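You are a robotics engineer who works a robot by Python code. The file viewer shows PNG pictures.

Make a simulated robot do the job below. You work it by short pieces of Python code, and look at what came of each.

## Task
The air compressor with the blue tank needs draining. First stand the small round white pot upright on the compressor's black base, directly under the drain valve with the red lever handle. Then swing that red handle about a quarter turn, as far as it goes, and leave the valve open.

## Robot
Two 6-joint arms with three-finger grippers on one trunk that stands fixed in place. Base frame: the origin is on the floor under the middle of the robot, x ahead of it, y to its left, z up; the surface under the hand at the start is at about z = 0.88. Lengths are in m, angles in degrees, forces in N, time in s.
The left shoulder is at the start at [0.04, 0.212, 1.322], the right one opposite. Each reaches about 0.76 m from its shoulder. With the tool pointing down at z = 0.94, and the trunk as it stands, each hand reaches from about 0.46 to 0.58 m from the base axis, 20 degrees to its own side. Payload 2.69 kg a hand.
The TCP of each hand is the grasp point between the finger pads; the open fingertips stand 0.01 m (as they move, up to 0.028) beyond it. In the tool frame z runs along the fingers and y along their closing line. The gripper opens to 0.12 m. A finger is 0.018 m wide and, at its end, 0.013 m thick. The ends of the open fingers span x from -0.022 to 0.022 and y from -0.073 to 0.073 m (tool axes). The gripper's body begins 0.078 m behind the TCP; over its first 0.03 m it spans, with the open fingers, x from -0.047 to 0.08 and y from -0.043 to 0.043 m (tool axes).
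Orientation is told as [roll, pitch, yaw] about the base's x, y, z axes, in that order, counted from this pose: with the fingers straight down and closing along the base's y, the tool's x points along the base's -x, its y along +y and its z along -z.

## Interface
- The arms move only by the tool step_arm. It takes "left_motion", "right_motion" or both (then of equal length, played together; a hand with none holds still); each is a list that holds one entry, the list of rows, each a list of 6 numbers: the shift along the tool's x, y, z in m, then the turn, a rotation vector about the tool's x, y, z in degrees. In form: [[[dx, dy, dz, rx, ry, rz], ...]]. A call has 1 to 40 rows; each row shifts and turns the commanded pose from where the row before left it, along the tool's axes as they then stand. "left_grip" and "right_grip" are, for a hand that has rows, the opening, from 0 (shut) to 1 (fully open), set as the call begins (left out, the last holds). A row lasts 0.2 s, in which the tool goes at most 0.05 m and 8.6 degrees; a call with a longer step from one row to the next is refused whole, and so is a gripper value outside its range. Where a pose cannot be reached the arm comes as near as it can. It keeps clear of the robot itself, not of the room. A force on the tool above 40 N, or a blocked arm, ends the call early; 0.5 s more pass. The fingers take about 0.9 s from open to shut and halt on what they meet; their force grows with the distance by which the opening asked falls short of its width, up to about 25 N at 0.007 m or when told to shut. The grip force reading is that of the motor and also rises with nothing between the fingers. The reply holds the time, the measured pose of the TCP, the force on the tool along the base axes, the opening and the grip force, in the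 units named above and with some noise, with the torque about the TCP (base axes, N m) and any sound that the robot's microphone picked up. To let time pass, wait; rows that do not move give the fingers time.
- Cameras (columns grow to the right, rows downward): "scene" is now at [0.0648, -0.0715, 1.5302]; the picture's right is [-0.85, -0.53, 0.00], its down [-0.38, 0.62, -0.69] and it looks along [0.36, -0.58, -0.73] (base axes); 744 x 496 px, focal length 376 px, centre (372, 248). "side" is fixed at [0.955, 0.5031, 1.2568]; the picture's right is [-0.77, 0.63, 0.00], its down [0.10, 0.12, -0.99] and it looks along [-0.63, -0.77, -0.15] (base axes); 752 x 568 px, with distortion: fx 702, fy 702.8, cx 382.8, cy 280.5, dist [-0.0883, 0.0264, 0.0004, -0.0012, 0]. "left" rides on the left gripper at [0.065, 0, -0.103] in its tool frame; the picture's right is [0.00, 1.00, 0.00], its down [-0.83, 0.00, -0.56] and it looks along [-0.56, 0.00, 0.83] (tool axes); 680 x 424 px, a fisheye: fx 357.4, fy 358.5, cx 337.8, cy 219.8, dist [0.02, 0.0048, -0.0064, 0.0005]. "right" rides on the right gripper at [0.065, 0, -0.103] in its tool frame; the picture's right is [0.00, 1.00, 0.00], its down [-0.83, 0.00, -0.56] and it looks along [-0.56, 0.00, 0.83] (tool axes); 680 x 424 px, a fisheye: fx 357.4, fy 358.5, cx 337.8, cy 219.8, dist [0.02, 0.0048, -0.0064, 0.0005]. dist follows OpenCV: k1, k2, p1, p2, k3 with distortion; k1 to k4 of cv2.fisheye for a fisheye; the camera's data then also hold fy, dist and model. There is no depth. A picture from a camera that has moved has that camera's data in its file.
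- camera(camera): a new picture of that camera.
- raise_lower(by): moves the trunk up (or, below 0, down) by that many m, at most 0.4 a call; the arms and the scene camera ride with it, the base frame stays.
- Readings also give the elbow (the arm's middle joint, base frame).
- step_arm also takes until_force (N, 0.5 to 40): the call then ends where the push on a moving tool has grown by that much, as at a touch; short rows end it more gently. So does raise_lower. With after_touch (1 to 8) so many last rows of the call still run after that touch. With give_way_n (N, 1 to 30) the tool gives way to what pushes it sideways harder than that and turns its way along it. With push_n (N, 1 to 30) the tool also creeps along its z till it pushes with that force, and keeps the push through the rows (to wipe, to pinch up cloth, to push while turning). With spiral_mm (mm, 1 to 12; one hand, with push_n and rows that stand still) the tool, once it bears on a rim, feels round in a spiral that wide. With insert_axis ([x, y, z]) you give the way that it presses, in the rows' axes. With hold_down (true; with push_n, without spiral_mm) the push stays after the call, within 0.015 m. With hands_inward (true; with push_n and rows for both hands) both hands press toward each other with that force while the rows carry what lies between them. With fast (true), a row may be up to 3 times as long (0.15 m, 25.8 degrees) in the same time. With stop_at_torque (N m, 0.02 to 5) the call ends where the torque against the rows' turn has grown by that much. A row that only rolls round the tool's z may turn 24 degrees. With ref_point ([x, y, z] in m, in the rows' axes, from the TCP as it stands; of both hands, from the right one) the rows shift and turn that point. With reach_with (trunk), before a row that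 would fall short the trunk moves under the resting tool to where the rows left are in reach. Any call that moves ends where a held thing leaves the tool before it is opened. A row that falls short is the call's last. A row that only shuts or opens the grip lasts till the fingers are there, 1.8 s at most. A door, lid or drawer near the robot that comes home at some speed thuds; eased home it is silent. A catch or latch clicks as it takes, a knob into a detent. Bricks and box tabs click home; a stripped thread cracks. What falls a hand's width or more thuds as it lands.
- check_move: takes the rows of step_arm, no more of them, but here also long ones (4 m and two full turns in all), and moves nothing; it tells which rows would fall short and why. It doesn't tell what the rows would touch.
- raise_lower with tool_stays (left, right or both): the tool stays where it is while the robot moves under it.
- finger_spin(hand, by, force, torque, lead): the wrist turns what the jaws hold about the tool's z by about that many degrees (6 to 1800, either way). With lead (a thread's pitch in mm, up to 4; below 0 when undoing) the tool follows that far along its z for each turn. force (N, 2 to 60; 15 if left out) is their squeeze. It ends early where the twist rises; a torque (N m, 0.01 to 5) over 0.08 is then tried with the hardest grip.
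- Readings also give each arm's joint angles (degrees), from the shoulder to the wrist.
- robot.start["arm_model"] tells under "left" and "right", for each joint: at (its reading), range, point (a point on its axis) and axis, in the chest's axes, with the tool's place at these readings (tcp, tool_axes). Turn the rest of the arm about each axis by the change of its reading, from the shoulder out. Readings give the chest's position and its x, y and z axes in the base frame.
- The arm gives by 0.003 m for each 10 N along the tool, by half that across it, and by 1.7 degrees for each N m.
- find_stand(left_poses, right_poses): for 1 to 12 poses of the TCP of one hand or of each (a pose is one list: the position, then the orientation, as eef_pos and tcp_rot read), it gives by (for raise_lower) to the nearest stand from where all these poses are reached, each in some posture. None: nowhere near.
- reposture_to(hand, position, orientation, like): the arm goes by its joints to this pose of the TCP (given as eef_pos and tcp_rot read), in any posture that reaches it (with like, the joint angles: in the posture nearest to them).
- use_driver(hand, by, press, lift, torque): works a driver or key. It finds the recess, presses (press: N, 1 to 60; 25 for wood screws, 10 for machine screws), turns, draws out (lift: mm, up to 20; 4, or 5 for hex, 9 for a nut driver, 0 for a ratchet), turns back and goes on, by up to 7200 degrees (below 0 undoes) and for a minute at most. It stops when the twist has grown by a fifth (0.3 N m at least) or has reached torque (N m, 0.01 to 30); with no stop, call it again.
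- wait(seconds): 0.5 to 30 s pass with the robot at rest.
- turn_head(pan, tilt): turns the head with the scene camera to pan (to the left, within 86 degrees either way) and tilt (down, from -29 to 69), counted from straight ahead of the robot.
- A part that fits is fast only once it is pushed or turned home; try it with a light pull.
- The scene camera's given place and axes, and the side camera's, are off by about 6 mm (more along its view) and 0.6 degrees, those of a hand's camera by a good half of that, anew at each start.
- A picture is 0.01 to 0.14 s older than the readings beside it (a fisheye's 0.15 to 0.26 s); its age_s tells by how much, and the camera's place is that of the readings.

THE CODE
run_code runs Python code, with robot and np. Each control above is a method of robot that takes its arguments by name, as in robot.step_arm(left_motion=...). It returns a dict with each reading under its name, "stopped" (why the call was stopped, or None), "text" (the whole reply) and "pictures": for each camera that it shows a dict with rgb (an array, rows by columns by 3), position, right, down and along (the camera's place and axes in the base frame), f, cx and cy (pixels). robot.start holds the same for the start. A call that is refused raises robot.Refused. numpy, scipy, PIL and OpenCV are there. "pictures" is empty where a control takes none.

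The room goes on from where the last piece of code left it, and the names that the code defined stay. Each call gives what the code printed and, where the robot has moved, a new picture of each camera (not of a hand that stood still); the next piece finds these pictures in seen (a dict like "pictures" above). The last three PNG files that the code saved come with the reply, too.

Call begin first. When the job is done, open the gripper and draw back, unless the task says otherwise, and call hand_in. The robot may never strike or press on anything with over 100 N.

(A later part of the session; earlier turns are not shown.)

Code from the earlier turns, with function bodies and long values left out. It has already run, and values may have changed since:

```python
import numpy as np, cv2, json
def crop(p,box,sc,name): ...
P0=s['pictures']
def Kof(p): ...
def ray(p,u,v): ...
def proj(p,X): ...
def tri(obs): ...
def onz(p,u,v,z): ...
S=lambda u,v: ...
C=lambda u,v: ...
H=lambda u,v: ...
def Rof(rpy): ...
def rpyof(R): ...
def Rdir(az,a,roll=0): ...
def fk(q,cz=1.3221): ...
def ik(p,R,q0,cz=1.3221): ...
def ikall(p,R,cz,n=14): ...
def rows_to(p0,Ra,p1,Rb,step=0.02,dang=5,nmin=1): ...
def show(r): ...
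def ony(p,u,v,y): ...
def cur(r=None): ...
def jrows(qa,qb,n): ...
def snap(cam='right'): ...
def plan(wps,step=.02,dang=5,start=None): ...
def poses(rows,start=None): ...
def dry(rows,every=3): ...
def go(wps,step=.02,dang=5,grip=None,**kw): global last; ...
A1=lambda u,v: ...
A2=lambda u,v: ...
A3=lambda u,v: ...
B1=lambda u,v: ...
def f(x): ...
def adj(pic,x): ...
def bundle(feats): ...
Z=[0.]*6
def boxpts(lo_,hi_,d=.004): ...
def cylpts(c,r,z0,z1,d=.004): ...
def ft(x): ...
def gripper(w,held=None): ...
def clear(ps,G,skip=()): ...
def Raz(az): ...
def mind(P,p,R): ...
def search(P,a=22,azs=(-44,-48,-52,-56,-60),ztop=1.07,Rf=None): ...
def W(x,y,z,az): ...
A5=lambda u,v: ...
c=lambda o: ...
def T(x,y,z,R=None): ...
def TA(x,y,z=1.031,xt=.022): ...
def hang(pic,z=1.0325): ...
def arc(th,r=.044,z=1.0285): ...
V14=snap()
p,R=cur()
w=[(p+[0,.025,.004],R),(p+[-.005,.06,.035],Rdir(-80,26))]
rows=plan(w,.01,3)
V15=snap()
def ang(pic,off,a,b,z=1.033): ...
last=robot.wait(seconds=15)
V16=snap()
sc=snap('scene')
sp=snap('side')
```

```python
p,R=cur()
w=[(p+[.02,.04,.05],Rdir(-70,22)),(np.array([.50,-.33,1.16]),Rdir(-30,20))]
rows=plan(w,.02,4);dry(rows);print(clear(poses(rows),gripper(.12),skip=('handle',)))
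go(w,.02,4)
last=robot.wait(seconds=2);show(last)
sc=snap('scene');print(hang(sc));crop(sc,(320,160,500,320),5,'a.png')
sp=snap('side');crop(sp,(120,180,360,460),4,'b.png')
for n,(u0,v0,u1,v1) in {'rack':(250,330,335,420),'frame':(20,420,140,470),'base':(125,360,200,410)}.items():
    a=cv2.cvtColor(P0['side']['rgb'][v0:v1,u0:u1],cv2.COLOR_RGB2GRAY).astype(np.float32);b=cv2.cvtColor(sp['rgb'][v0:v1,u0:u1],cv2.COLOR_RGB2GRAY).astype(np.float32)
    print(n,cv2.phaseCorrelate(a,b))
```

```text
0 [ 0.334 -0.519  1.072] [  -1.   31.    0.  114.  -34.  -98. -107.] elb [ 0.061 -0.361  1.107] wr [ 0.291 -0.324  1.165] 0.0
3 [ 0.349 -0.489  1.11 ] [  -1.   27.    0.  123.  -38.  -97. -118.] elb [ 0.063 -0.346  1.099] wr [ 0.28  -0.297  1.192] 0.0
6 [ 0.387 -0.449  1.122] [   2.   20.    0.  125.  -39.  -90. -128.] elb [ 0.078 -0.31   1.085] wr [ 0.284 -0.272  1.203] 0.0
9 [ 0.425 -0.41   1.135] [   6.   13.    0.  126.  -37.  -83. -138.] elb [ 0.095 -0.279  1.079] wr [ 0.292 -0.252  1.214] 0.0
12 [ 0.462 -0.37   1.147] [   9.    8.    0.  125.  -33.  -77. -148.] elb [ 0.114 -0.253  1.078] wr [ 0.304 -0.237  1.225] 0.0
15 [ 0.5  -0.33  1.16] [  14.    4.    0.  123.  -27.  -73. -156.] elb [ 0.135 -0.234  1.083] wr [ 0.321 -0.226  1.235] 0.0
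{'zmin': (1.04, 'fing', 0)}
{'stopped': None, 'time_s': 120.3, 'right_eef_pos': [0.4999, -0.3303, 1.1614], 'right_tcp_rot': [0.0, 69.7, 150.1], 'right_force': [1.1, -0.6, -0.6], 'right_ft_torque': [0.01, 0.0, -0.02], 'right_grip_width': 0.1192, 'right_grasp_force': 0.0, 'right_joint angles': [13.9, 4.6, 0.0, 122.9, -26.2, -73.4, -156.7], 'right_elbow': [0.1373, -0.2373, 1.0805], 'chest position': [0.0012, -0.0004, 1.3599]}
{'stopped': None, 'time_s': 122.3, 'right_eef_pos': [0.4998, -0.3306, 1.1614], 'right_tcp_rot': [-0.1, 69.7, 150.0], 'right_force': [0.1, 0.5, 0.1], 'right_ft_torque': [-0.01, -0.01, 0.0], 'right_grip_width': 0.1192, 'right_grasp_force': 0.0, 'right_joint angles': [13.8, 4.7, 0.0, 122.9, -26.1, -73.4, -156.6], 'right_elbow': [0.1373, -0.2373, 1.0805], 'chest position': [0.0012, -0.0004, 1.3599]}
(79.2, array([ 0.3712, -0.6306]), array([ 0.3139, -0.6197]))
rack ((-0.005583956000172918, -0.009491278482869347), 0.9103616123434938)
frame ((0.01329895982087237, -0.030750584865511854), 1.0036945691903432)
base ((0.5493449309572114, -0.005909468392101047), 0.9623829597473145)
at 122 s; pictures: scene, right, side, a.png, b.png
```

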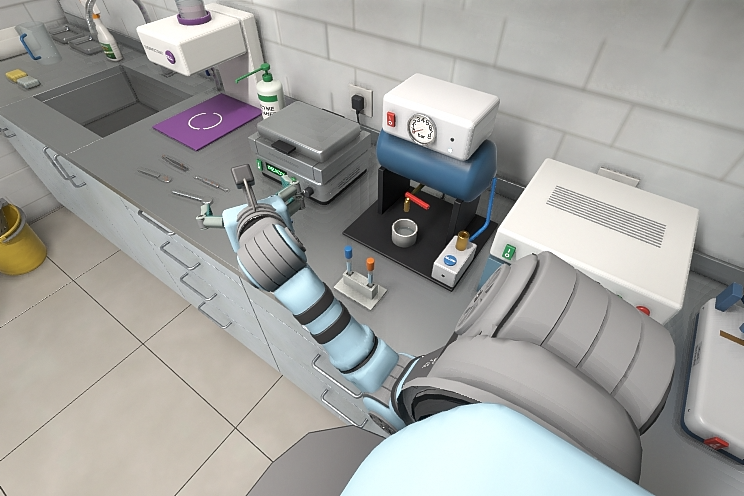

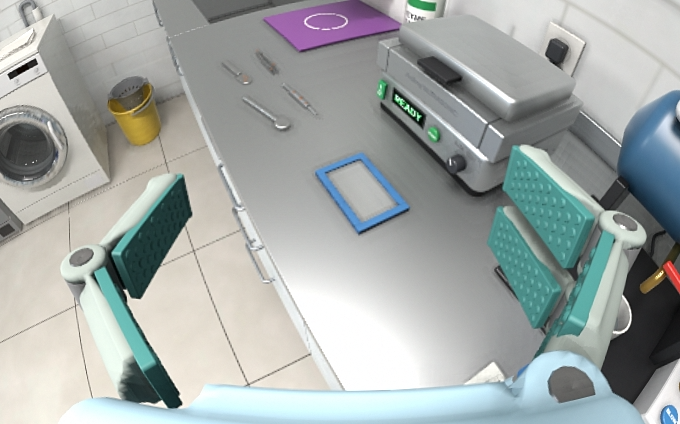

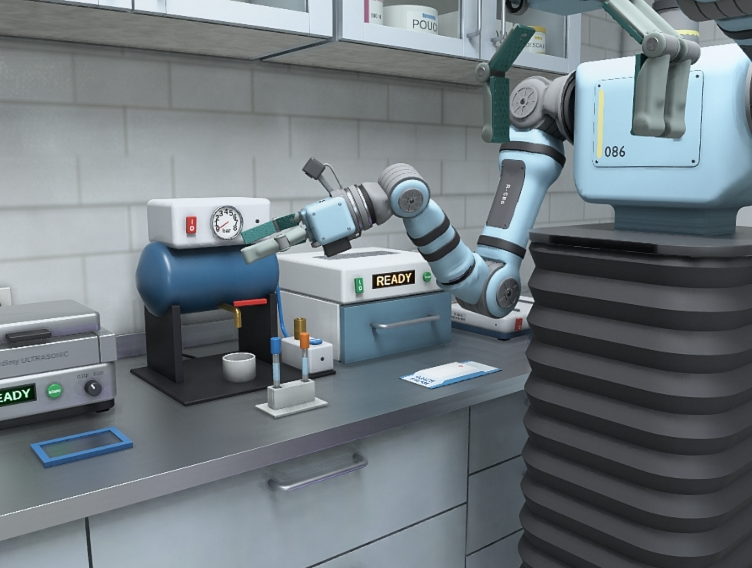

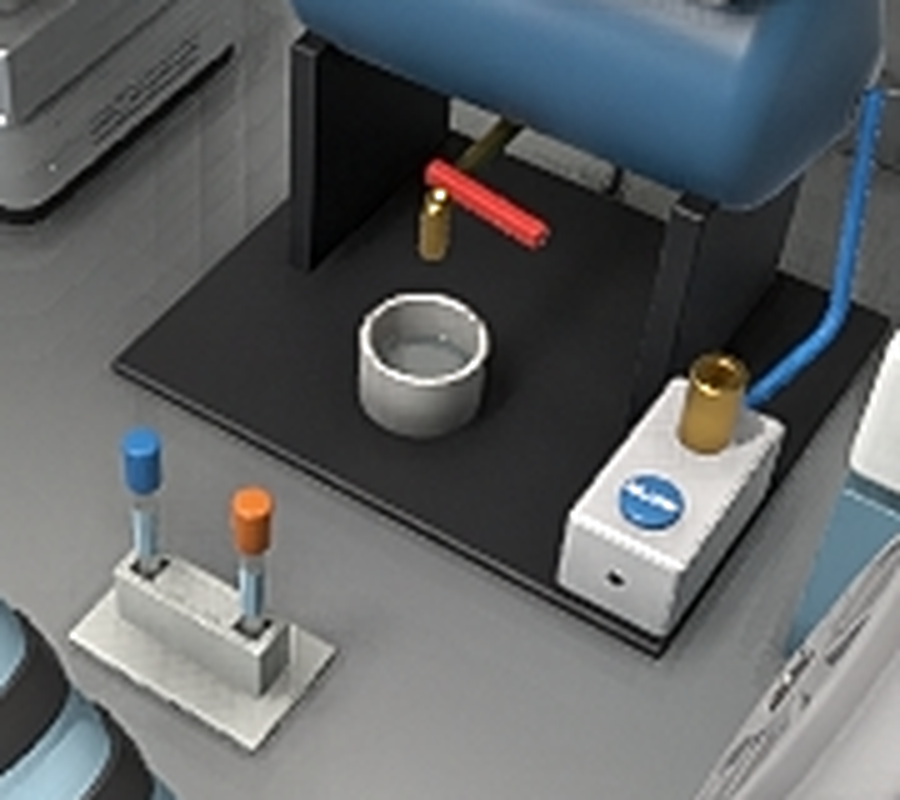

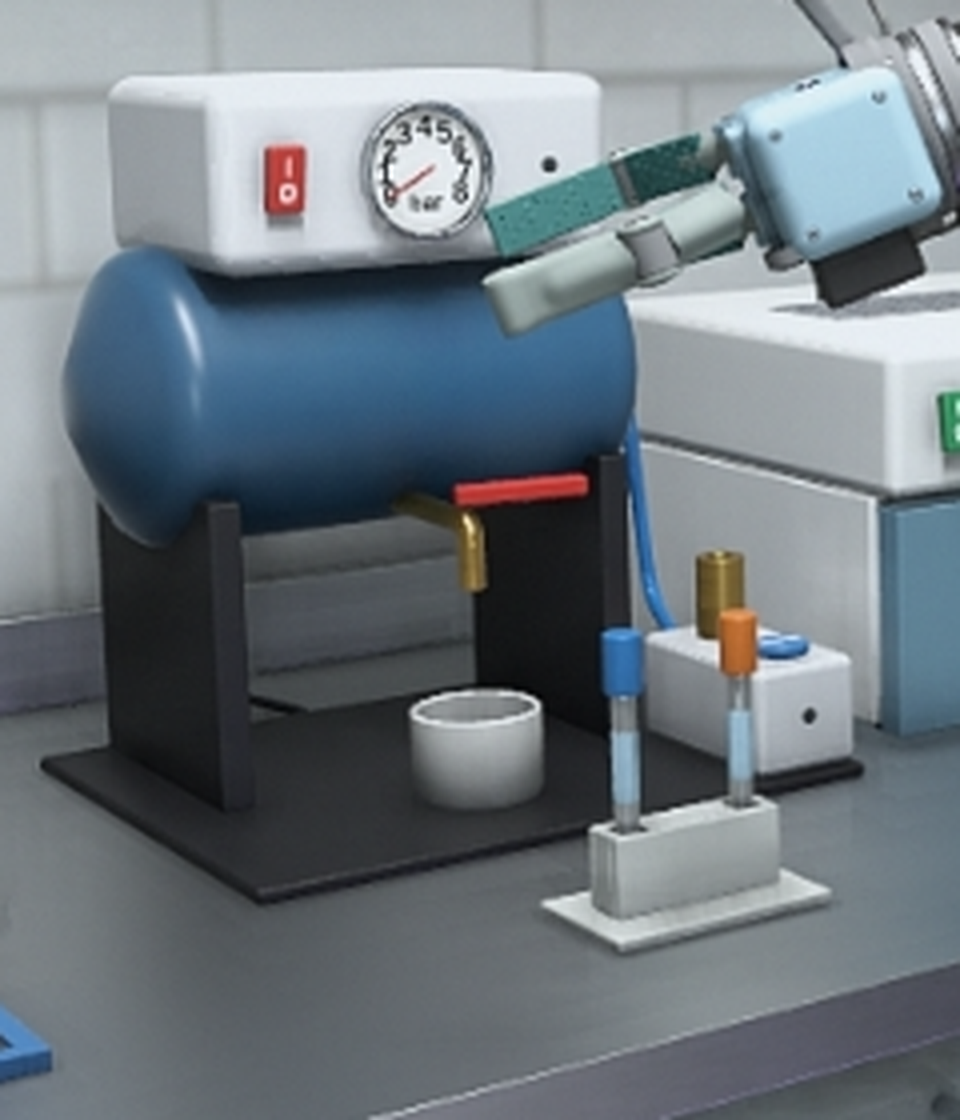

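Request:
hand_in()

```text
Handed in.
```

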